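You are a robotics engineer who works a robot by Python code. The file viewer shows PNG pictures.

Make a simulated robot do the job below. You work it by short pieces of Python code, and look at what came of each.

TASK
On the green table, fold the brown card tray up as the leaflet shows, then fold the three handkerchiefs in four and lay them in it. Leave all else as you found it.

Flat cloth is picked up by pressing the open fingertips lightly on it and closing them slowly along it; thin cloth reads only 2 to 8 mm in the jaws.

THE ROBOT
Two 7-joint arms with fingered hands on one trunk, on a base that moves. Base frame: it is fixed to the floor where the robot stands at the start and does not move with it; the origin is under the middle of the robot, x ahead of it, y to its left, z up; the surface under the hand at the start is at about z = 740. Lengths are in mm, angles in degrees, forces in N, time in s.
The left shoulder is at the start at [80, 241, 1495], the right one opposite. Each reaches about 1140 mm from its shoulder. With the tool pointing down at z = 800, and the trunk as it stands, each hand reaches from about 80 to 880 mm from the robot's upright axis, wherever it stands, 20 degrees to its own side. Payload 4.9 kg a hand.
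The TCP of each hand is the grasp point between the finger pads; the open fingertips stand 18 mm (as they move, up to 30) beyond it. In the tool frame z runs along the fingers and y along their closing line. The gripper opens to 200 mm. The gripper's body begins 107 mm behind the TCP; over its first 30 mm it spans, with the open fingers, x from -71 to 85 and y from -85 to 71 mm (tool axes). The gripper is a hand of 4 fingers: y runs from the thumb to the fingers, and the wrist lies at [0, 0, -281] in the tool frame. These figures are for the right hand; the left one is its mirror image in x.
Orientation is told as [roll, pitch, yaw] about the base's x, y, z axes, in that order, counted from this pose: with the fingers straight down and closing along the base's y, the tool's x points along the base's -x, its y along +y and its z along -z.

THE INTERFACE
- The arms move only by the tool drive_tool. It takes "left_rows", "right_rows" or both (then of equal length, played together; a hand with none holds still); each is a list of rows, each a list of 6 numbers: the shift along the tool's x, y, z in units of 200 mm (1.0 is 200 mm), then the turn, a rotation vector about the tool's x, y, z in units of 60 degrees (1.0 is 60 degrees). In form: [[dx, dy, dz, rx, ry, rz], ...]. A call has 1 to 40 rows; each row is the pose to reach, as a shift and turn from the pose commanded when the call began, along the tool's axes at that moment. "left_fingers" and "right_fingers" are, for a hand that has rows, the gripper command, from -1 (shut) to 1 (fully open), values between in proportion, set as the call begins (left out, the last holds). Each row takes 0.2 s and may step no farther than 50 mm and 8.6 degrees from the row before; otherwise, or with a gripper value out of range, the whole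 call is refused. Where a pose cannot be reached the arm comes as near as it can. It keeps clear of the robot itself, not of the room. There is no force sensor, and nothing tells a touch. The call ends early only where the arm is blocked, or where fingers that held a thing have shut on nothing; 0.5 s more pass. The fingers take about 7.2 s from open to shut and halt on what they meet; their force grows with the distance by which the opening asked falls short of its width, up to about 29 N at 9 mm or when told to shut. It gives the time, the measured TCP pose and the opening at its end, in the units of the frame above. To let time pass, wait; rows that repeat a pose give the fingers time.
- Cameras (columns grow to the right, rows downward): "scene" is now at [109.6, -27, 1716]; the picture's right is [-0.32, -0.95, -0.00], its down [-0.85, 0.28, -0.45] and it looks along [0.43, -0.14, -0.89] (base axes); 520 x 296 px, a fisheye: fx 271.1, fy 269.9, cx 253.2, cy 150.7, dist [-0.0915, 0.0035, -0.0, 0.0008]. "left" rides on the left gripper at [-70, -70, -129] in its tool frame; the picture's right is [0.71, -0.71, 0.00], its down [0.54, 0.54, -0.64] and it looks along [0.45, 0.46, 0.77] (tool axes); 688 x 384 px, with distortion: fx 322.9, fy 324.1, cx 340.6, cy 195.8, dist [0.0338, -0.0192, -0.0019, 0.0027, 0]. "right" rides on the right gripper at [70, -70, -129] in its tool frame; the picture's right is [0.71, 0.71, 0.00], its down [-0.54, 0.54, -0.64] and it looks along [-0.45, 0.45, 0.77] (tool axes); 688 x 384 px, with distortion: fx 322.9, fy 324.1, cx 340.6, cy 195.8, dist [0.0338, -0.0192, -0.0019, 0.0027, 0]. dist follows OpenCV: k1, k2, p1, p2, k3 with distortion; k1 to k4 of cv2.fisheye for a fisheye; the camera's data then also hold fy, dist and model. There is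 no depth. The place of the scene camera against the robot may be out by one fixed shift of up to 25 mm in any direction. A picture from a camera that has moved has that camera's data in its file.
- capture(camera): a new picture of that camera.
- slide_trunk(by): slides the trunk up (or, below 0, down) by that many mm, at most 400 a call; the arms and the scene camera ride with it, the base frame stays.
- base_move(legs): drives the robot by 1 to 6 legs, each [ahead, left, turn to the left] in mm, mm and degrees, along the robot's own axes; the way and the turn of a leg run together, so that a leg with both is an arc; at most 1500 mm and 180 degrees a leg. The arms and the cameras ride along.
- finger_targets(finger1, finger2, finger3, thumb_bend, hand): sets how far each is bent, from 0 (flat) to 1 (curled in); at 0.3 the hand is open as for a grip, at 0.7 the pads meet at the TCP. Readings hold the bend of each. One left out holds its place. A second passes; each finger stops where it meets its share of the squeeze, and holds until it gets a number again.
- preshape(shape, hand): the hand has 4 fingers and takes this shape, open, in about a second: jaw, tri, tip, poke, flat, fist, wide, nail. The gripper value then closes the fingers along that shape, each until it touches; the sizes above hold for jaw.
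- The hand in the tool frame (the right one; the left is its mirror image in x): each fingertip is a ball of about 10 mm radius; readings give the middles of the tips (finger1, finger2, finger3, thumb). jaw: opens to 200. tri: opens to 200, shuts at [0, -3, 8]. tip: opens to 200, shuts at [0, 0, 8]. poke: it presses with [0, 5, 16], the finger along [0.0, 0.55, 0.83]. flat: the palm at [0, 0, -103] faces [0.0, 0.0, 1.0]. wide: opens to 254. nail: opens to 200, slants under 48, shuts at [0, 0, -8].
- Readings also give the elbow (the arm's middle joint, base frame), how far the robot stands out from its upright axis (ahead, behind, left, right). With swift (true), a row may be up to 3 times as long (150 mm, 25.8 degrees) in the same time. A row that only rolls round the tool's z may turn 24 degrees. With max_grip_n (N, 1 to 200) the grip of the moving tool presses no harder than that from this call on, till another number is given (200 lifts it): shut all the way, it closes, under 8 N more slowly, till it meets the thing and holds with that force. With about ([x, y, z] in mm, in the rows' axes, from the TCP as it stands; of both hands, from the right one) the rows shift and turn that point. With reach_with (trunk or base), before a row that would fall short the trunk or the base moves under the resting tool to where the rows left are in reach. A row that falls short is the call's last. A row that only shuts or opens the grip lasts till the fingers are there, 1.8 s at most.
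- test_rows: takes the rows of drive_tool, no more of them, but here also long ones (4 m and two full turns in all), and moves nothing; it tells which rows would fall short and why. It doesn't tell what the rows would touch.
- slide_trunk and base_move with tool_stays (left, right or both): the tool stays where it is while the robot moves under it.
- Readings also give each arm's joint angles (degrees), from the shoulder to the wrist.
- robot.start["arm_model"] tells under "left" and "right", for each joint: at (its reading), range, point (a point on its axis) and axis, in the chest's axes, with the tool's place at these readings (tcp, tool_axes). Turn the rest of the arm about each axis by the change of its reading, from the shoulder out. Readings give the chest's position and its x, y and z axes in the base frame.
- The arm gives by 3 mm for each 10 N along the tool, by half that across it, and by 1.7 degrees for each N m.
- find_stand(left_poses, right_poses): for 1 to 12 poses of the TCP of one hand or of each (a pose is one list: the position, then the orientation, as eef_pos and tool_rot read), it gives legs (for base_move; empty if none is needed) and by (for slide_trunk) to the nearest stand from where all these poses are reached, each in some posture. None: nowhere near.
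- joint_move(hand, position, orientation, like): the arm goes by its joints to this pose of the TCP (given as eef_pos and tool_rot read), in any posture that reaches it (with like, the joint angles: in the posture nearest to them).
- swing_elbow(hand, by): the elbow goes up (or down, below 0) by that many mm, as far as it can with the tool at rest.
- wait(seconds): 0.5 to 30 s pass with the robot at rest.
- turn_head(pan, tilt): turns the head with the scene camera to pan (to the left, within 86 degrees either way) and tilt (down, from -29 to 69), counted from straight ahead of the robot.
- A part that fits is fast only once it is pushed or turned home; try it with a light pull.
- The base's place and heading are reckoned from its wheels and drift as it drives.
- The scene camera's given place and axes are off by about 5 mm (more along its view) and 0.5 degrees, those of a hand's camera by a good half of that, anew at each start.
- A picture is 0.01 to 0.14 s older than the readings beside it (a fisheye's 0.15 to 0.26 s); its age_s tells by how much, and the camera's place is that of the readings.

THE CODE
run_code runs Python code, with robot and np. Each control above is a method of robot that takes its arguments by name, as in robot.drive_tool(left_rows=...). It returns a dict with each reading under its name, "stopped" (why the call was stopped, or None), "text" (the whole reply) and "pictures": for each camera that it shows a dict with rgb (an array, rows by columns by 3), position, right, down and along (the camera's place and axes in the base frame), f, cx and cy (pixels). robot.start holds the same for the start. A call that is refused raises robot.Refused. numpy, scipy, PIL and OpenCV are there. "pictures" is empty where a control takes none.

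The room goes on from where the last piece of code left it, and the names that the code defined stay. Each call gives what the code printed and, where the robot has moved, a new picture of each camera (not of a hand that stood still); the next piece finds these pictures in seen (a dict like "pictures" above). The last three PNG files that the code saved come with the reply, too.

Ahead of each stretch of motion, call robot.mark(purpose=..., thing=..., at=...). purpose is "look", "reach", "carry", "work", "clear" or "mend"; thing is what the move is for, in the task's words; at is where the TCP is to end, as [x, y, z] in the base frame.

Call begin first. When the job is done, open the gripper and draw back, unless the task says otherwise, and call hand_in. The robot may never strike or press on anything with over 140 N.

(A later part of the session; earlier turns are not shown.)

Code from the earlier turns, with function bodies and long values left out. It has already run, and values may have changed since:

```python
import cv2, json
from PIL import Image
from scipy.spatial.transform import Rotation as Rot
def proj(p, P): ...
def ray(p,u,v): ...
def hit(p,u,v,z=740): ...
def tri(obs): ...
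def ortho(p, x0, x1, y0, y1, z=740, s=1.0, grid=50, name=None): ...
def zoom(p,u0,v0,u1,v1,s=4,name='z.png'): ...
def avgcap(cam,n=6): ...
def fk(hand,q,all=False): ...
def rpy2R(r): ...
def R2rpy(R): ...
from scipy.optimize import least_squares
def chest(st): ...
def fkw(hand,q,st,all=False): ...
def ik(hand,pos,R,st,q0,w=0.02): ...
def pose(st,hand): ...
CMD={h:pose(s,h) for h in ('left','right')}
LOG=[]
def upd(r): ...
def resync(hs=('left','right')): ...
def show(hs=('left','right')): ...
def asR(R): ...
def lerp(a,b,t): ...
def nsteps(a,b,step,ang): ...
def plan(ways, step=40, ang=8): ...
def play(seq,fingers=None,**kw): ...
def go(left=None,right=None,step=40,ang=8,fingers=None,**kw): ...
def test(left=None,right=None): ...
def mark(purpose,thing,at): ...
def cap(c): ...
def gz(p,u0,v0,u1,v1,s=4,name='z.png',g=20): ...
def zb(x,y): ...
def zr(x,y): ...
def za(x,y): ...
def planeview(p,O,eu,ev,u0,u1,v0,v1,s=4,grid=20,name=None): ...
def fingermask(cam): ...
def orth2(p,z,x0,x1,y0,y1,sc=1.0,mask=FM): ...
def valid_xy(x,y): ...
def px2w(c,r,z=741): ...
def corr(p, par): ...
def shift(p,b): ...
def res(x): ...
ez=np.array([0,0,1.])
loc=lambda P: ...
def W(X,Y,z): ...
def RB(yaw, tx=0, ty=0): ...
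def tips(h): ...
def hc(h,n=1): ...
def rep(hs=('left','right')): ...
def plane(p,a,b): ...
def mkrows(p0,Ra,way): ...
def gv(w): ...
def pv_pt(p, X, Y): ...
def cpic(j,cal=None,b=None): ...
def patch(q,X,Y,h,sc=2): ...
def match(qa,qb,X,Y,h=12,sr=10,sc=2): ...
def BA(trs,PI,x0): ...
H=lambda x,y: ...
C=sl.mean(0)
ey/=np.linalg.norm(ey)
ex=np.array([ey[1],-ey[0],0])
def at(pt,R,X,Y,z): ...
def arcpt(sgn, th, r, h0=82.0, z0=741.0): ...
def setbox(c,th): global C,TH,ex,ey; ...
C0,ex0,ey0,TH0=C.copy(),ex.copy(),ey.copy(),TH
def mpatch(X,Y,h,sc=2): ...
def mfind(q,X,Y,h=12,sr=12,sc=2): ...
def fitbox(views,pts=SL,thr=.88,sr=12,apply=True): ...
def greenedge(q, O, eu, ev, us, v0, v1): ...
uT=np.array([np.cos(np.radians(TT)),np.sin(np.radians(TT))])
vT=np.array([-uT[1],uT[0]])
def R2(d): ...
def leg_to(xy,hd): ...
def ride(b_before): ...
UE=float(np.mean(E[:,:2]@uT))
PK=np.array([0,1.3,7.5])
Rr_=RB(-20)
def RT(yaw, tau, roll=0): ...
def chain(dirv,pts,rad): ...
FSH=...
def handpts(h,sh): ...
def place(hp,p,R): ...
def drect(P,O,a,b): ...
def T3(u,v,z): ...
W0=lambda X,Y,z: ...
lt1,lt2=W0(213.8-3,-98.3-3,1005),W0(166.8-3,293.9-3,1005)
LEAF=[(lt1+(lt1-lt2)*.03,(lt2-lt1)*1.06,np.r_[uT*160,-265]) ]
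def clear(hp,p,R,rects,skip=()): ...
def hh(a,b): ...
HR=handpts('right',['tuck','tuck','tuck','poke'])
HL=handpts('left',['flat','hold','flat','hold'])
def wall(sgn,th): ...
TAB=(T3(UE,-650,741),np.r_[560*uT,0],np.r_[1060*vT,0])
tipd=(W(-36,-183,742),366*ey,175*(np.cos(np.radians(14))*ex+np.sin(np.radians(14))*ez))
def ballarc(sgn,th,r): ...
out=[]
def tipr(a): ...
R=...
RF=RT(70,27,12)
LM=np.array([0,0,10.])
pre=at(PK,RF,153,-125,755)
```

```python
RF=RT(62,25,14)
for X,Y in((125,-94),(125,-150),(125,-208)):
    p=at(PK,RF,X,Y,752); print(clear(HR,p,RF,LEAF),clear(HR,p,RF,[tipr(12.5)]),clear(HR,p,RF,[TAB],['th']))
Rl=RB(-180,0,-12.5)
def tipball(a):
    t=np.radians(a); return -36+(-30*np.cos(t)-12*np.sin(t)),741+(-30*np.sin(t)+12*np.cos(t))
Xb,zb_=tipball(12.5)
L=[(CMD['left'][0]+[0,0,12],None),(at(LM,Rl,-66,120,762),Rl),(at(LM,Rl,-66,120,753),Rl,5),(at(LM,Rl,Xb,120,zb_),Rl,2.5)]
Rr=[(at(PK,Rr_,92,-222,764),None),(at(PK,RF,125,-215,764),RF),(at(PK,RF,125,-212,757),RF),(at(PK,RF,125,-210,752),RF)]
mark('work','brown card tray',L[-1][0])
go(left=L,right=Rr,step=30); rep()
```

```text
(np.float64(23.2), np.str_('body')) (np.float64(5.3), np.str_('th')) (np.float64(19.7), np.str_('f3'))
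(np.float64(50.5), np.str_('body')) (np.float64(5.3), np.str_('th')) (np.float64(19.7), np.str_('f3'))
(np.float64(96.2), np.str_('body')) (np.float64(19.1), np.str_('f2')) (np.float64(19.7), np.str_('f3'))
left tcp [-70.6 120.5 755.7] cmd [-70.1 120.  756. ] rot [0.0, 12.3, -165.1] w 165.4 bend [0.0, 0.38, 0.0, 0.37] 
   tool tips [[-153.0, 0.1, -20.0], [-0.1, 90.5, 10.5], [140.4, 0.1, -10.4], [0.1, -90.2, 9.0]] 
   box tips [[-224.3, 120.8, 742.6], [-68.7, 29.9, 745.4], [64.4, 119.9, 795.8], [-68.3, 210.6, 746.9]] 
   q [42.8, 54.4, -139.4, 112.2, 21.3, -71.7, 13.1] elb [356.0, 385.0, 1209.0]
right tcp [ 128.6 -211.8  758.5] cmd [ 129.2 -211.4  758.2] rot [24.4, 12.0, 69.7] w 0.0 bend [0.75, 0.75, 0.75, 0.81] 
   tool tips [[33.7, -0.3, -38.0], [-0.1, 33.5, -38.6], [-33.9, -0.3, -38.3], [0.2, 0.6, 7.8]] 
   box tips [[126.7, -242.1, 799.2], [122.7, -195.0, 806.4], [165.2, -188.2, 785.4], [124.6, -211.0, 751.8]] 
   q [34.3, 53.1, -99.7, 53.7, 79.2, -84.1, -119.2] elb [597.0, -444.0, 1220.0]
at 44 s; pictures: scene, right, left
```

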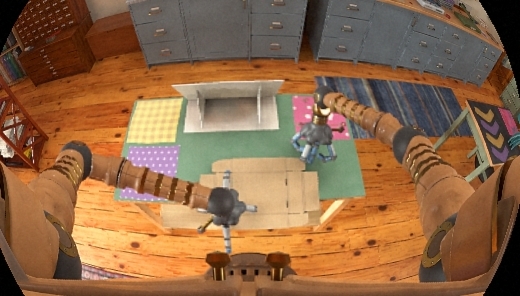

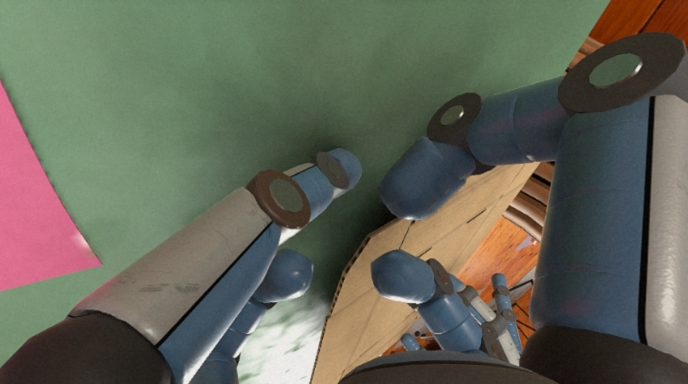

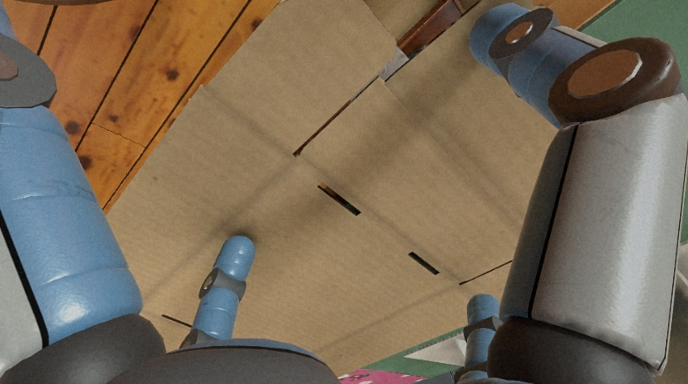

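```python
def Rax(a,d): return Rot.from_rotvec(np.array(a,float)*np.radians(d)).as_matrix()
def panels(N=0,F=0,ears=(0,0,0,0),R=(0,0,0),L=(0,0,0),tip=0):
    # box-frame polygons (z from the card's top). ears: NR,FR,NL,FL
    out={}
    def P(l): return np.array([[x,y,0.] for x,y in l])
    def rot(Q,o,ax,d): o=np.array(o,float); return (Q-o)@Rax(ax,d).T+o
    out['floor']=P([(-82,-106.5),(82,-106.5),(82,106.5),(-82,106.5)])
    for sx,a,nm in((-1,N,'N'),(1,F,'F')):
        w_=lambda Q: rot(Q,(sx*82,0,0),(0,-sx,0),a)
        out[nm]=w_(P([(sx*82,-105),(sx*139,-105),(sx*139,105),(sx*82,105)]))
        for sy in(-1,1):
            e=ears[(0 if sx<0 else 1)+(0 if sy<0 else 2)]
            Q=P([(sx*84.5,sy*105),(sx*137,sy*105),(sx*133.3,sy*158.4),(sx*121,sy*182.5),(sx*88,sy*182.5),(sx*84.5,sy*179)])
            out[nm+('R' if sy<0 else 'L')]=w_(rot(Q,(0,sy*105,0),(sy,0,0),e))
    for sy,a,nm in((-1,R,'R'),(1,L,'L')):
        ax=(sy,0,0); r1=lambda Q: rot(Q,(0,sy*107,0),ax,a[0]); r2=lambda Q: r1(rot(Q,(0,sy*167,0),ax,a[1])); r3=lambda Q: r2(rot(Q,(0,sy*172.5,0),ax,a[2]))
        out[nm+'e']=r1(P([(-82.5,sy*107),(82.5,sy*107),(82.5,sy*167),(-82.5,sy*167)]))
        out[nm+'i']=r3(P([(-78.3,sy*172.5),(78.3,sy*172.5),(75.4,sy*229),(-75.4,sy*229)]))
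    for x in(-43.3,43.3):
        for y in(-102,102): out['s%d%d'%(x,y)]=P([(x-17,y-2.2),(x+17,y-2.2),(x+17,y+2.2),(x-17,y+2.2)])
    if tip: out={k:rot(Q,(-36,0,-2),(0,-1,0),tip) for k,Q in out.items()}
    return {k:C+Q[:,:1]*ex+Q[:,1:2]*ey+Q[:,2:]*ez for k,Q in out.items()}
def overlay(q,pn,s=2,name=None,col=(255,0,0),crop=None,im=None):
    o=cv2.resize(q['rgb'],None,fx=s,fy=s,interpolation=cv2.INTER_CUBIC) if im is None else im
    for k,Q in pn.items():
        for a,b in zip(Q,np.roll(Q,-1,0)):
            uv=proj(q,a+(b-a)*np.linspace(0,1,25)[:,None]); uv=uv[uv[:,0]>-5e3]
            if len(uv)>1: cv2.polylines(o,[((uv+.5)*s*8).astype(np.int32)],False,col,1,cv2.LINE_AA,3)
    if crop: o=o[crop[1]*s:crop[3]*s,crop[0]*s:crop[2]*s]
    if name: Image.fromarray(o).save(name)
    return o
q=hc('right',2); overlay(q,panels(tip=12.5),4,'z1.png',crop=(260,120,600,384))
q=hc('left',2); overlay(q,panels(tip=12.5),2,'z2.png');
```

```text
at 44 s; pictures: z1.png, z2.png
```

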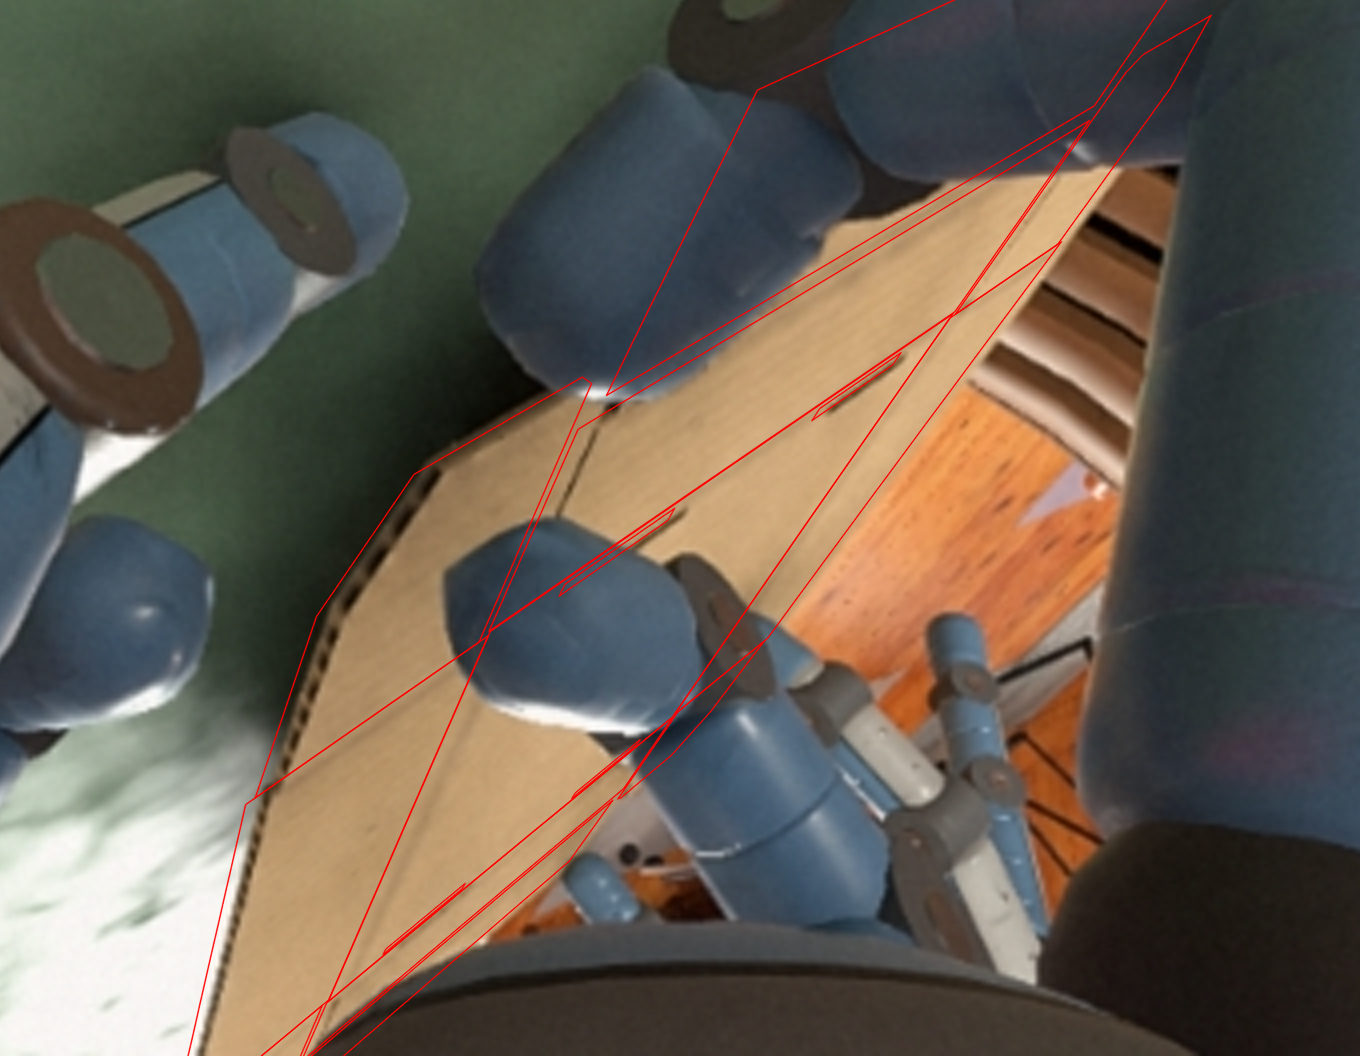

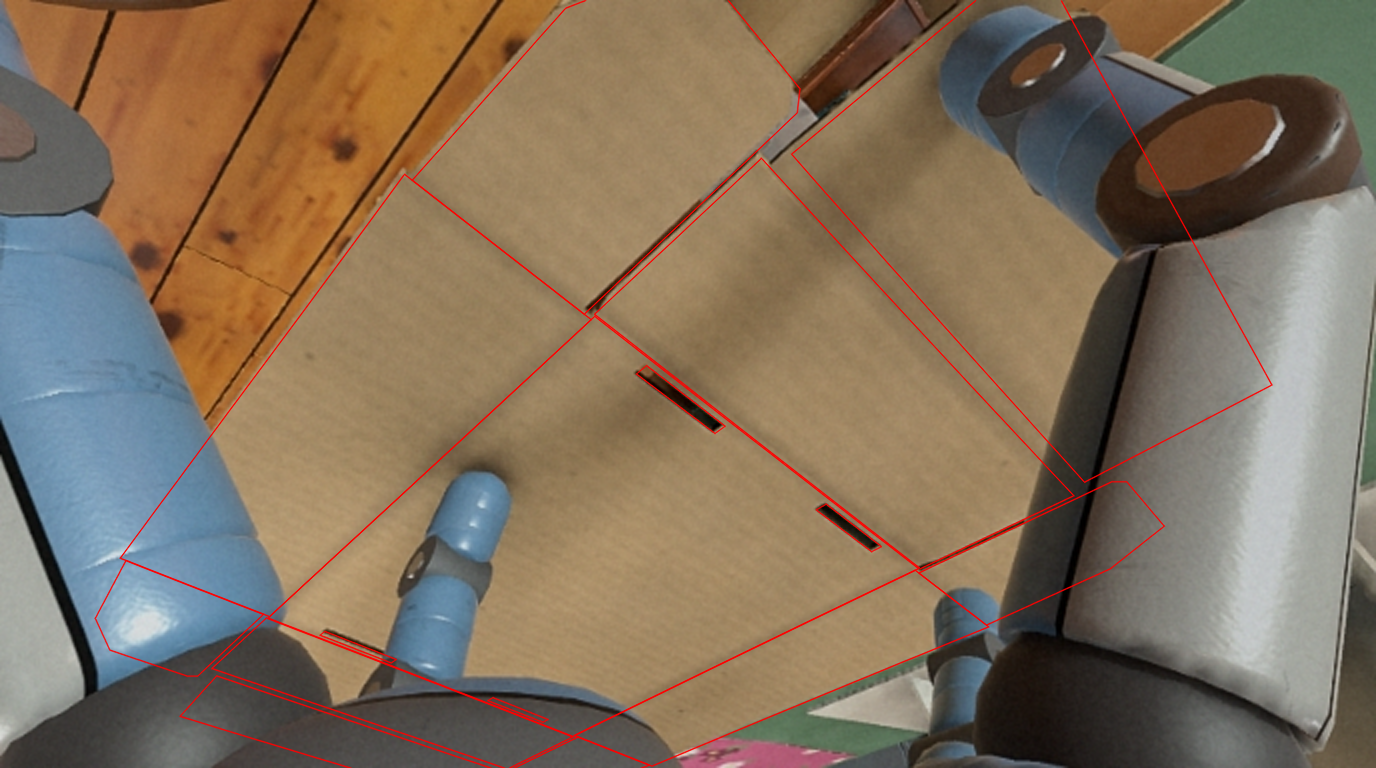

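```python
mark('reach','brown card tray, far long wall',at(PK,RF,122,-94,752))
go(right=[(at(PK,RF,123,-150,752),RF,25),(at(PK,RF,122,-94,752),RF,20)])
q=hc('right'); overlay(q,panels(tip=12.5),2,'z1.png')
Rl0=RB(-180)
L=[(at(LM,Rl,-67,120,754),Rl,4),(at(LM,RB(-180,0,-8),-45,120,768),RB(-180,0,-8),15),(at(LM,RB(-180,0,-5),0,120,768),RB(-180,0,-5),25),(at(LM,Rl0,0,120,749),Rl0,5)]
mark('work','brown card tray, far long wall',L[-1][0])
go(left=L); rep()
q=hc('right'); overlay(q,panels(F=28),2,'z2.png')
q=hc('left'); overlay(q,panels(F=28),2,'z3.png');
```

```text
OFF left 6.3 time: 47.9
left_eef_pos: [550.7, 49.3, 765.3]
left_tool_rot: [0.4, 0.0, -165.1]
left_width: 165.6
left_shape: fingers
left_bend: [0.0, 0.38, 0.0, 0.37]
left_fingertips: [[-153.0, 0.1, -20.0], [-1.0, 89.0, 9.9], [140.4, 0.1, -10.4], [0.1, -90.2, 9.0]]
left_joint angles: [38.2, 59.4, -128.3, 102.0, 47
left tcp [  0.6 119.7 765.3] cmd [  0. 120. 759.] rot [0.4, 0.0, -165.1] w 165.6 bend [0.0, 0.38, 0.0, 0.37] 
   tool tips [[-153.0, 0.1, -20.0], [-1.0, 89.0, 9.9], [140.4, 0.1, -10.4], [0.1, -90.2, 9.0]] 
   box tips [[-152.4, 120.2, 785.3], [-0.7, 30.7, 756.0], [141.0, 119.3, 775.7], [1.0, 209.9, 755.7]] 
   q [38.2, 59.4, -128.3, 102.0, 47.7, -65.0, -4.2] elb [398.0, 384.0, 1245.0]
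right tcp [125.2 -95.5 758.9] cmd [126.2 -95.4 758.2] rot [24.4, 11.9, 69.7] w 0.0 bend [0.75, 0.75, 0.75, 0.81] 
   tool tips [[33.7, -0.3, -38.0], [-0.1, 33.5, -38.6], [-33.9, -0.3, -38.3], [0.2, 0.6, 7.8]] 
   box tips [[123.2, -125.8, 799.6], [119.2, -78.8, 806.8], [161.7, -71.9, 785.9], [121.2, -94.6, 752.2]] 
   q [24.1, 52.3, -98.1, 53.7, 81.3, -82.1, -110.6] elb [604.0, -381.0, 1216.1]
at 48 s; pictures: scene, right, left, z1.png, z2.png, z3.png
```

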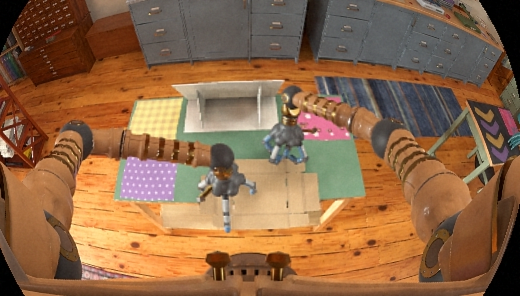

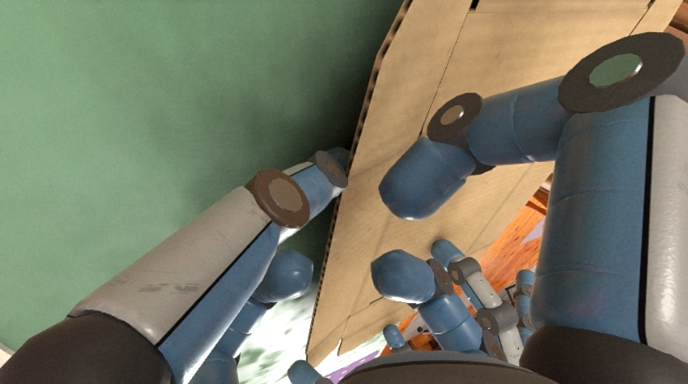

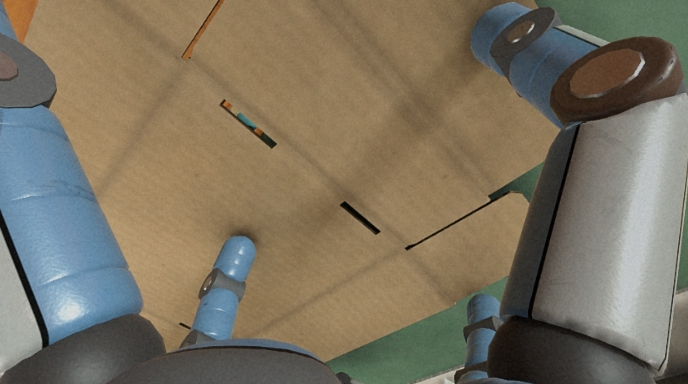

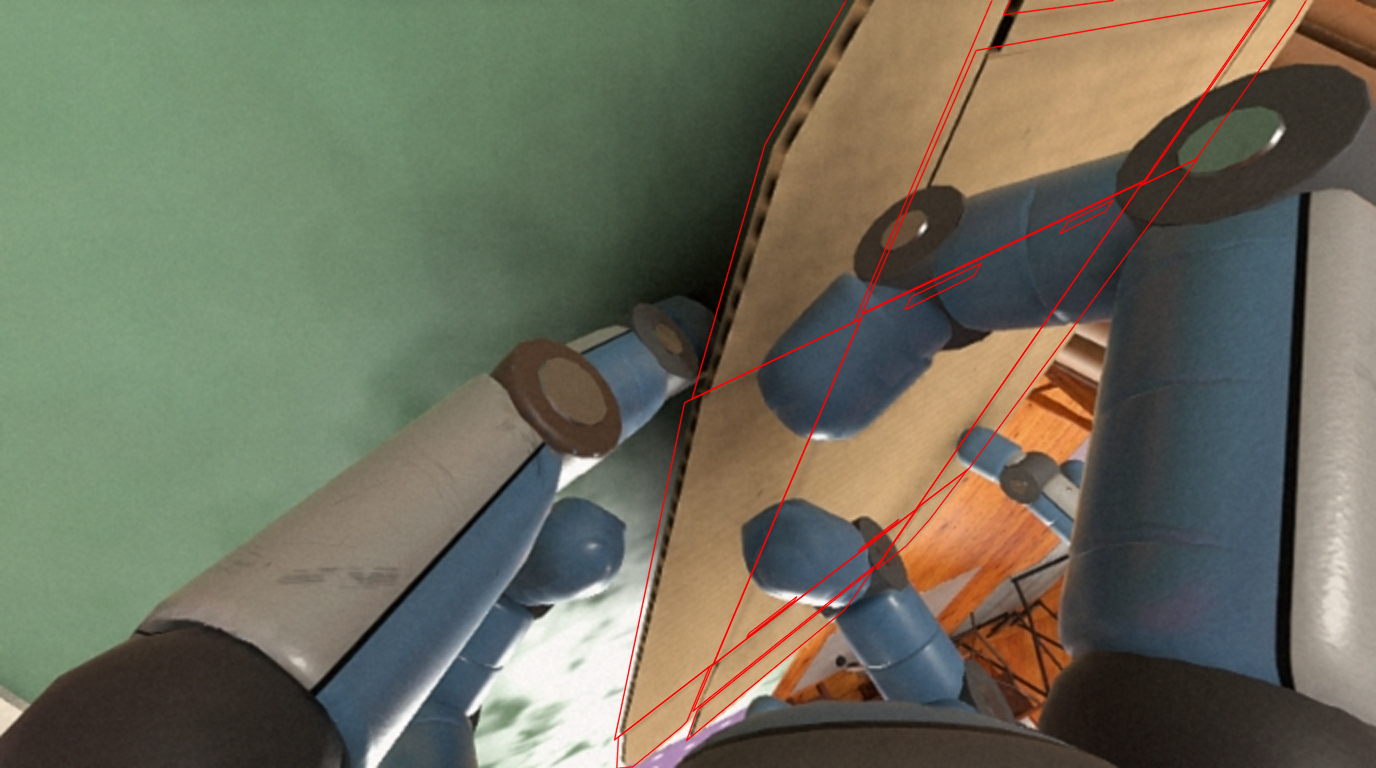

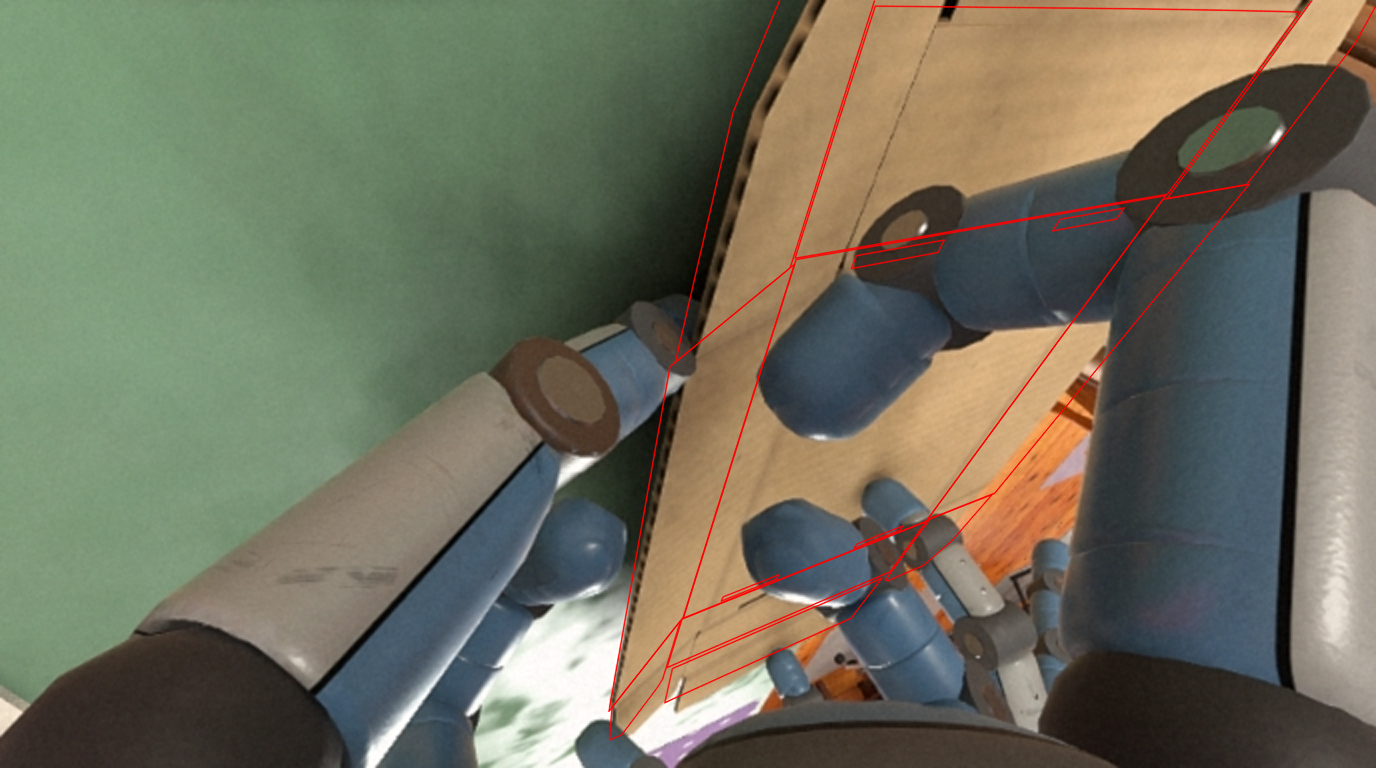

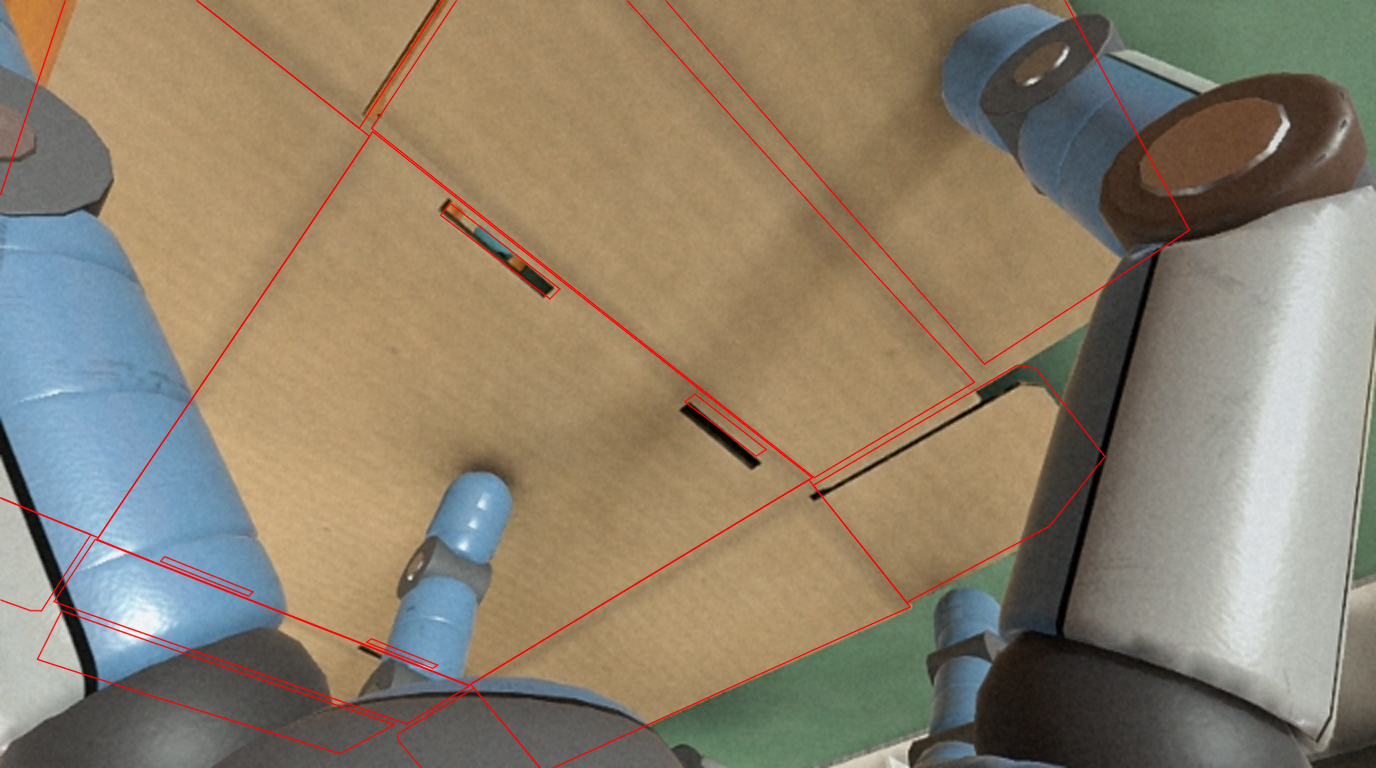

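```python
Rl=RB(-180,0,-8)
def sweep(sgn,ths,r,Y,R,step=12,dz=0): return [(at(PK,R,ballarc(sgn,t,r)[0],Y,ballarc(sgn,t,r)[1]+dz),R,step) for t in ths]
Rr=[(None,None)]+sweep(1,(38,50,60,70),41,-94,RF)
L=[(at(LM,Rl,-1,120,748.5),Rl)]+[(None,None)]*4
mark('work','brown card tray, far long wall',Rr[-1][0])
go(left=L,right=Rr); rep()
q=hc('right'); overlay(q,panels(F=70),2,'z2.png')
q=hc('left'); overlay(q,panels(F=70),2,'z3.png');
```

```text
OFF left 7.8 time: 49.3
left_eef_pos: [547.7, 47.8, 766.1]
left_tool_rot: [0.3, 7.7, -165.4]
left_width: 165.8
left_shape: fingers
left_bend: [0.0, 0.38, 0.0, 0.37]
left_fingertips: [[-153.0, 0.1, -20.0], [-1.3, 89.5, 9.1], [140.4, 0.1, -10.4], [-0.2, -91.6, 9.2]]
left_joint angles: [39.7, 58.4, -131.5, 106.2, 3
left tcp [ -2.7 119.  766.1] cmd [ -2.4 120.  758.4] rot [0.3, 7.7, -165.4] w 165.8 bend [0.0, 0.38, 0.0, 0.37] 
   tool tips [[-153.0, 0.1, -20.0], [-1.3, 89.5, 9.1], [140.4, 0.1, -10.4], [-0.2, -91.6, 9.2]] 
   box tips [[-157.0, 120.3, 765.4], [-3.6, 29.5, 757.4], [135.0, 117.9, 795.2], [-0.8, 210.6, 756.5]] 
   q [39.7, 58.4, -131.5, 106.2, 35.4, -66.5, 3.4] elb [386.0, 387.0, 1237.0]
right tcp [110.4 -96.4 782.6] cmd [110.6 -95.4 782.9] rot [24.2, 11.9, 69.6] w 0.0 bend [0.75, 0.75, 0.75, 0.79] 
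   tool tips [[33.7, -0.3, -38.0], [-0.1, 33.5, -38.6], [-33.9, -0.3, -38.3], [0.5, -2.9, 9.7]] 
   box tips [[108.3, -126.7, 823.3], [104.4, -79.6, 830.5], [146.9, -72.8, 809.7], [107.9, -97.7, 772.9]] 
   q [29.1, 52.8, -99.5, 62.7, 79.7, -84.1, -105.8] elb [602.0, -413.0, 1218.0]
at 49 s; pictures: scene, right, left, z2.png, z3.png
```

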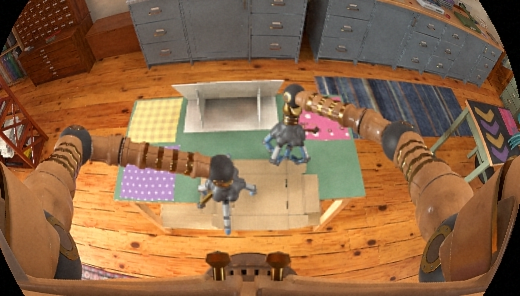

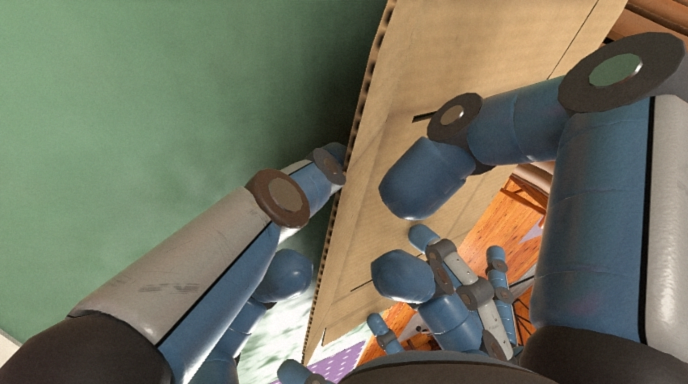

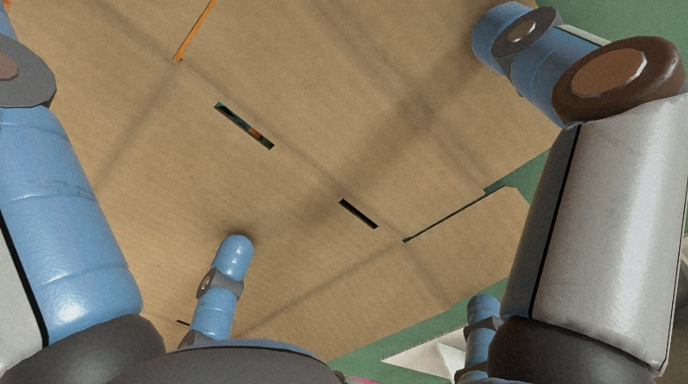

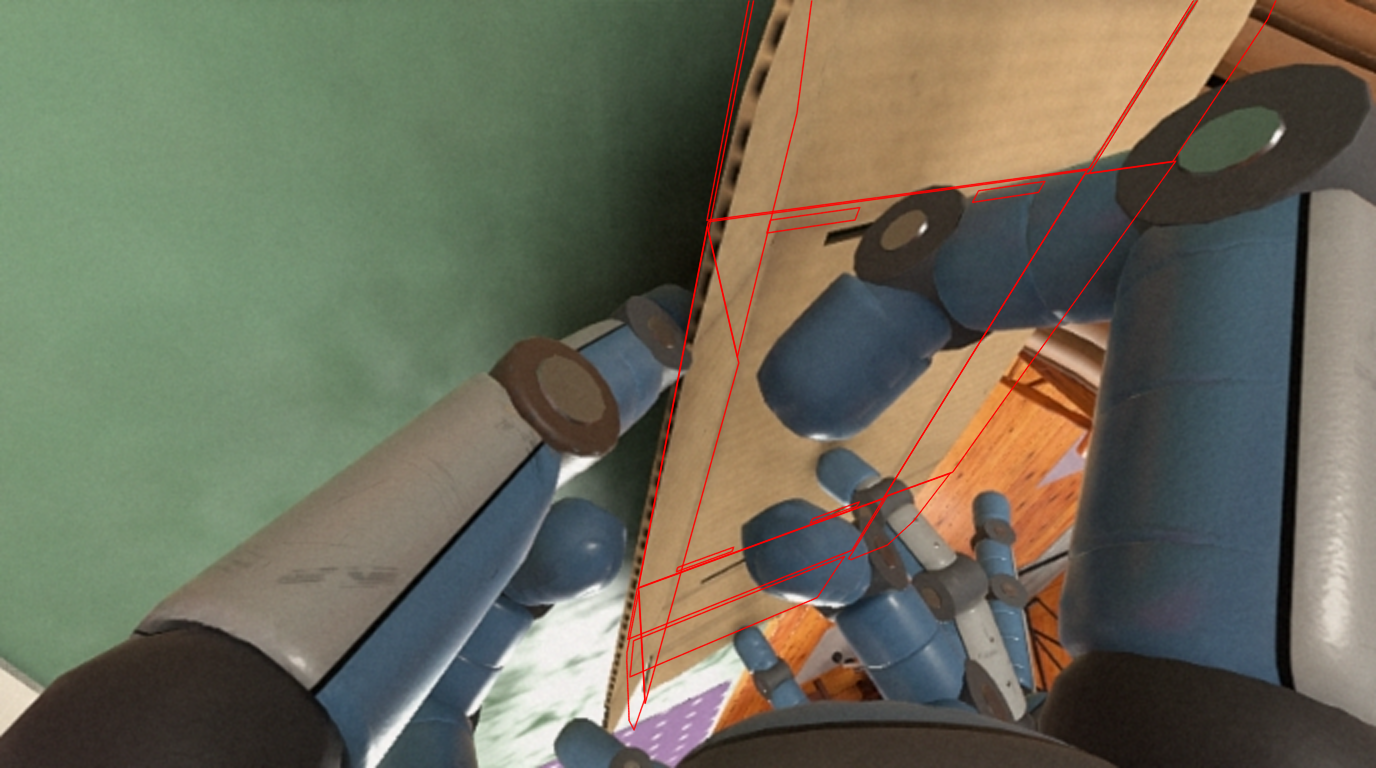

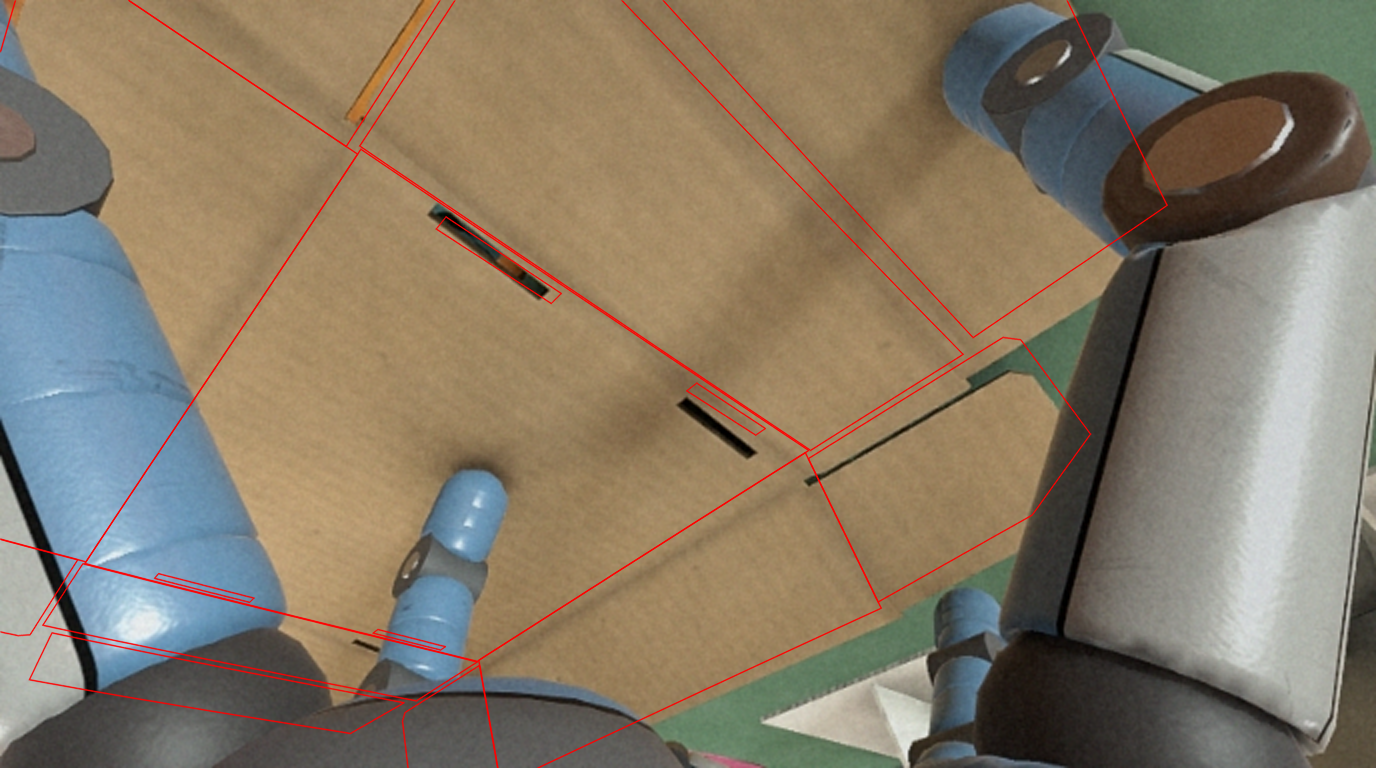

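```python
DEF=dict(x=0,y=0,z=0,yaw=0,tx=0,ty=0,N=0,F=0,NR=0,FR=0,NL=0,FL=0,R1=0,R2=0,R3=0,L1=0,L2=0,L3=0)
def model(d):
    d={**DEF,**d}
    pn=panels(d['N'],d['F'],(d['NR'],d['FR'],d['NL'],d['FL']),(d['R1'],d['R2'],d['R3']),(d['L1'],d['L2'],d['L3']))
    M=Rax(ez,d['yaw'])@Rax(ex,d['tx'])@Rax(ey,d['ty'])
    return {k:(Q-C)@M.T+C+d['x']*ex+d['y']*ey+d['z']*ez for k,Q in pn.items()}
def mfit(obs,free,init={},sc=2):
    # obs: (pic,(panel,i[,j]),(x,y)) : vertex i, ('m',panel,i,j) midpoint, or a point on edge i-j ; pixels at scale sc
    RYS=[ray(q,x/sc-.5,y/sc-.5) for q,_,(x,y) in obs]
    def f(v):
        pn=model({**init,**dict(zip(free,v))}); o=[]
        for (q,k,_),d in zip(obs,RYS):
            if k[0]=='m': P=(pn[k[1]][k[2]]+pn[k[1]][k[3]])/2; o+=list(np.cross(P-q['position'],d))
            elif len(k)==2: o+=list(np.cross(pn[k[0]][k[1]]-q['position'],d))
            else:
                a,b=pn[k[0]][k[1]],pn[k[0]][k[2]]; n=np.cross(b-a,d); o.append((a-q['position'])@n/np.linalg.norm(n))
        return np.r_[o,0.01*(v-v0)]
    v0=np.array([init.get(k,0.) for k in free],float); so=least_squares(f,v0,loss='soft_l1')
    d={**init,**dict(zip(free,so.x))}; print({k:round(float(v),1) for k,v in d.items()},'res',abs(so.fun).max().round(1)); return d
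ql=hc('left',2); qr=hc('right',2); print(list(panels().keys()))
obs=[(ql,('m','s43102',1,2),(752,455)),(ql,('m','s43102',0,3),(682,403)),(ql,('m','s-43102',1,2),(543,294)),(ql,('m','s-43102',0,3),(433,211)),
(ql,('m','s43-102',0,3),(355,642)),(ql,('Le',2),(968,378)),(ql,('F',2),(885,615)),(ql,('F',1,2),(660,712)),
(qr,('m','s43-102',1,2),(826,237)),(qr,('m','s43102',1,2),(702,581)),(qr,('F',1,2),(680,400)),(qr,('F',1,2),(635,630))]
d=mfit(obs,['x','y','z','yaw','tx','ty','F'],dict(F=50,ty=-8,z=5))
overlay(qr,model(d),2,'z2.png'); overlay(ql,model(d),2,'z3.png'); print({k:[loc(p).tolist() for p in model(d)[k]] for k in('floor','F')})
```

```text
['floor', 'N', 'NR', 'NL', 'F', 'FR', 'FL', 'Re', 'Ri', 'Le', 'Li', 's-43-102', 's-43102', 's43-102', 's43102']
{'F': 38.9, 'ty': -3.3, 'z': 6.9, 'x': -9.5, 'y': 1.1, 'yaw': -2.1, 'tx': 0.5} res 4.9
{'floor': [[-95.2, -102.3, 744.3], [68.4, -108.3, 753.8], [76.1, 104.6, 755.5], [-87.5, 110.6, 746.0]], 'F': [[68.5, -106.8, 753.8], [110.6, -108.6, 792.1], [118.2, 101.3, 793.8], [76.1, 103.1, 755.5]]}
at 49 s; pictures: z2.png, z3.png
```

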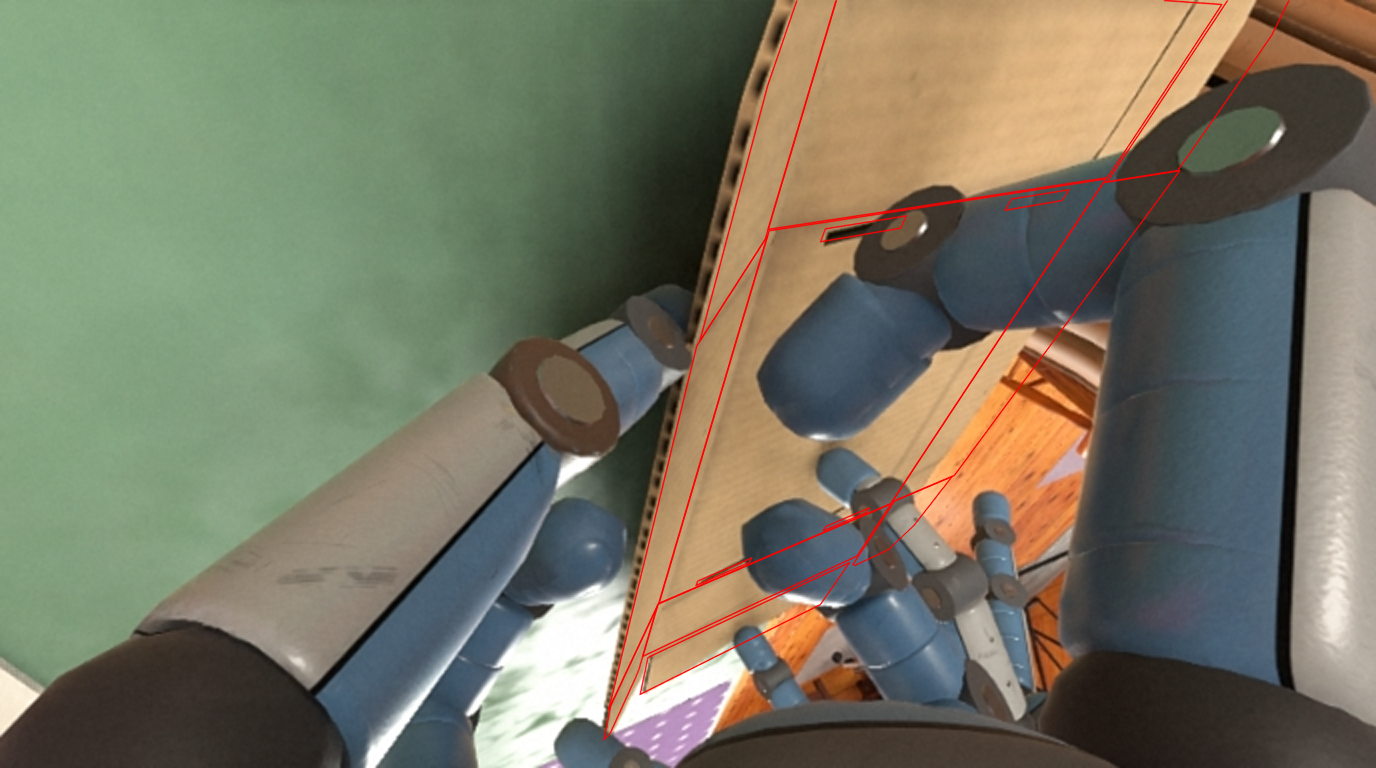

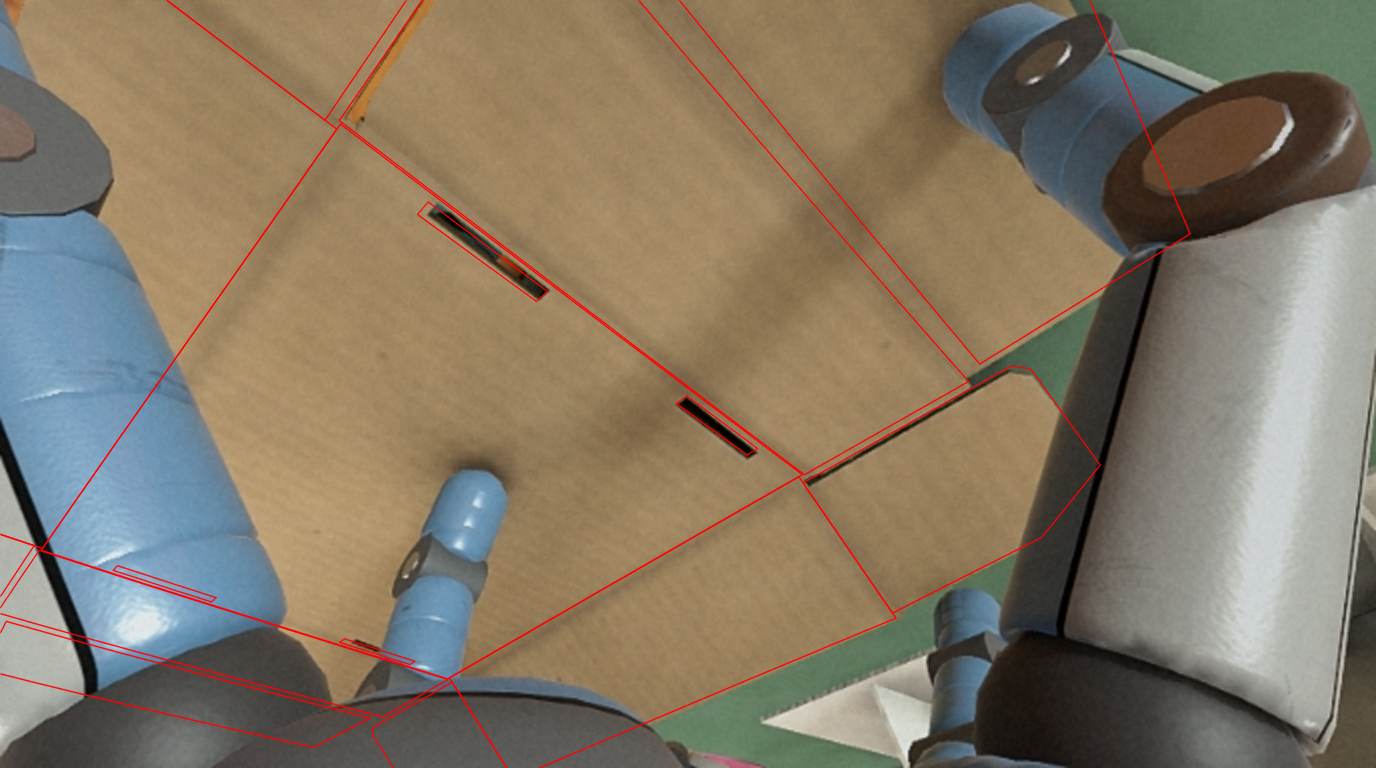

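```python
obsL=[(ql,('m','s43102',1,2),(752,455)),(ql,('m','s43102',0,3),(682,403)),(ql,('m','s-43102',1,2),(543,294)),(ql,('m','s-43102',0,3),(433,211)),
(ql,('m','s43-102',1,2),(378,650)),(ql,('Le',2),(968,378)),(ql,('F',2),(885,615)),(ql,('F',1,2),(660,712))]
d=mfit(obsL[:4]+obsL[5:],['x','y','z','yaw','tx','ty','F'],dict(F=50,ty=-8,z=5))
obsR=[(qr,('m','s43-102',1,2),(826,237)),(qr,('m','s43102',1,2),(702,581)),(qr,('F',1,2),(680,400)),(qr,('F',1,2),(635,630)),(qr,('Re',0,3),(1150,75)),(qr,('Re',3),(1212,80))]
d=mfit(obsL[:4]+obsL[5:]+obsR[:4],['x','y','z','yaw','tx','ty','F'],dict(F=50,ty=-8,z=5))
overlay(qr,model(d),2,'z2.png'); overlay(ql,model(d),2,'z3.png'); print({k:[loc(p).tolist() for p in model(d)[k]] for k in('floor','F')})
print(LOG[-1][:100]); r=robot.capture(camera='scene'); gz(r['pictures']['scene'],170,110,350,250,7,'z1.png')
```

```text
{'F': 41.5, 'ty': 0.4, 'z': 13.7, 'x': -15.5, 'y': 4.4, 'yaw': -5.0, 'tx': -0.9} res 1.4
{'F': 39.3, 'ty': -2.5, 'z': 7.5, 'x': -11.0, 'y': 2.0, 'yaw': -2.6, 'tx': 0.8} res 2.4
{'floor': [[-97.7, -100.6, 745.6], [66.0, -108.2, 752.6], [75.6, 104.6, 755.5], [-88.0, 112.1, 748.4]], 'F': [[66.0, -106.7, 752.7], [108.5, -109.1, 790.7], [118.0, 100.7, 793.5], [75.6, 103.1, 755.5]]}
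time: 49.3
left_eef_pos: [547.7, 47.8, 766.1]
left_tool_rot: [0.3, 7.7, -165.4]
left_width: 165.8
le
at 49 s; pictures: z2.png, z3.png, z1.png
```

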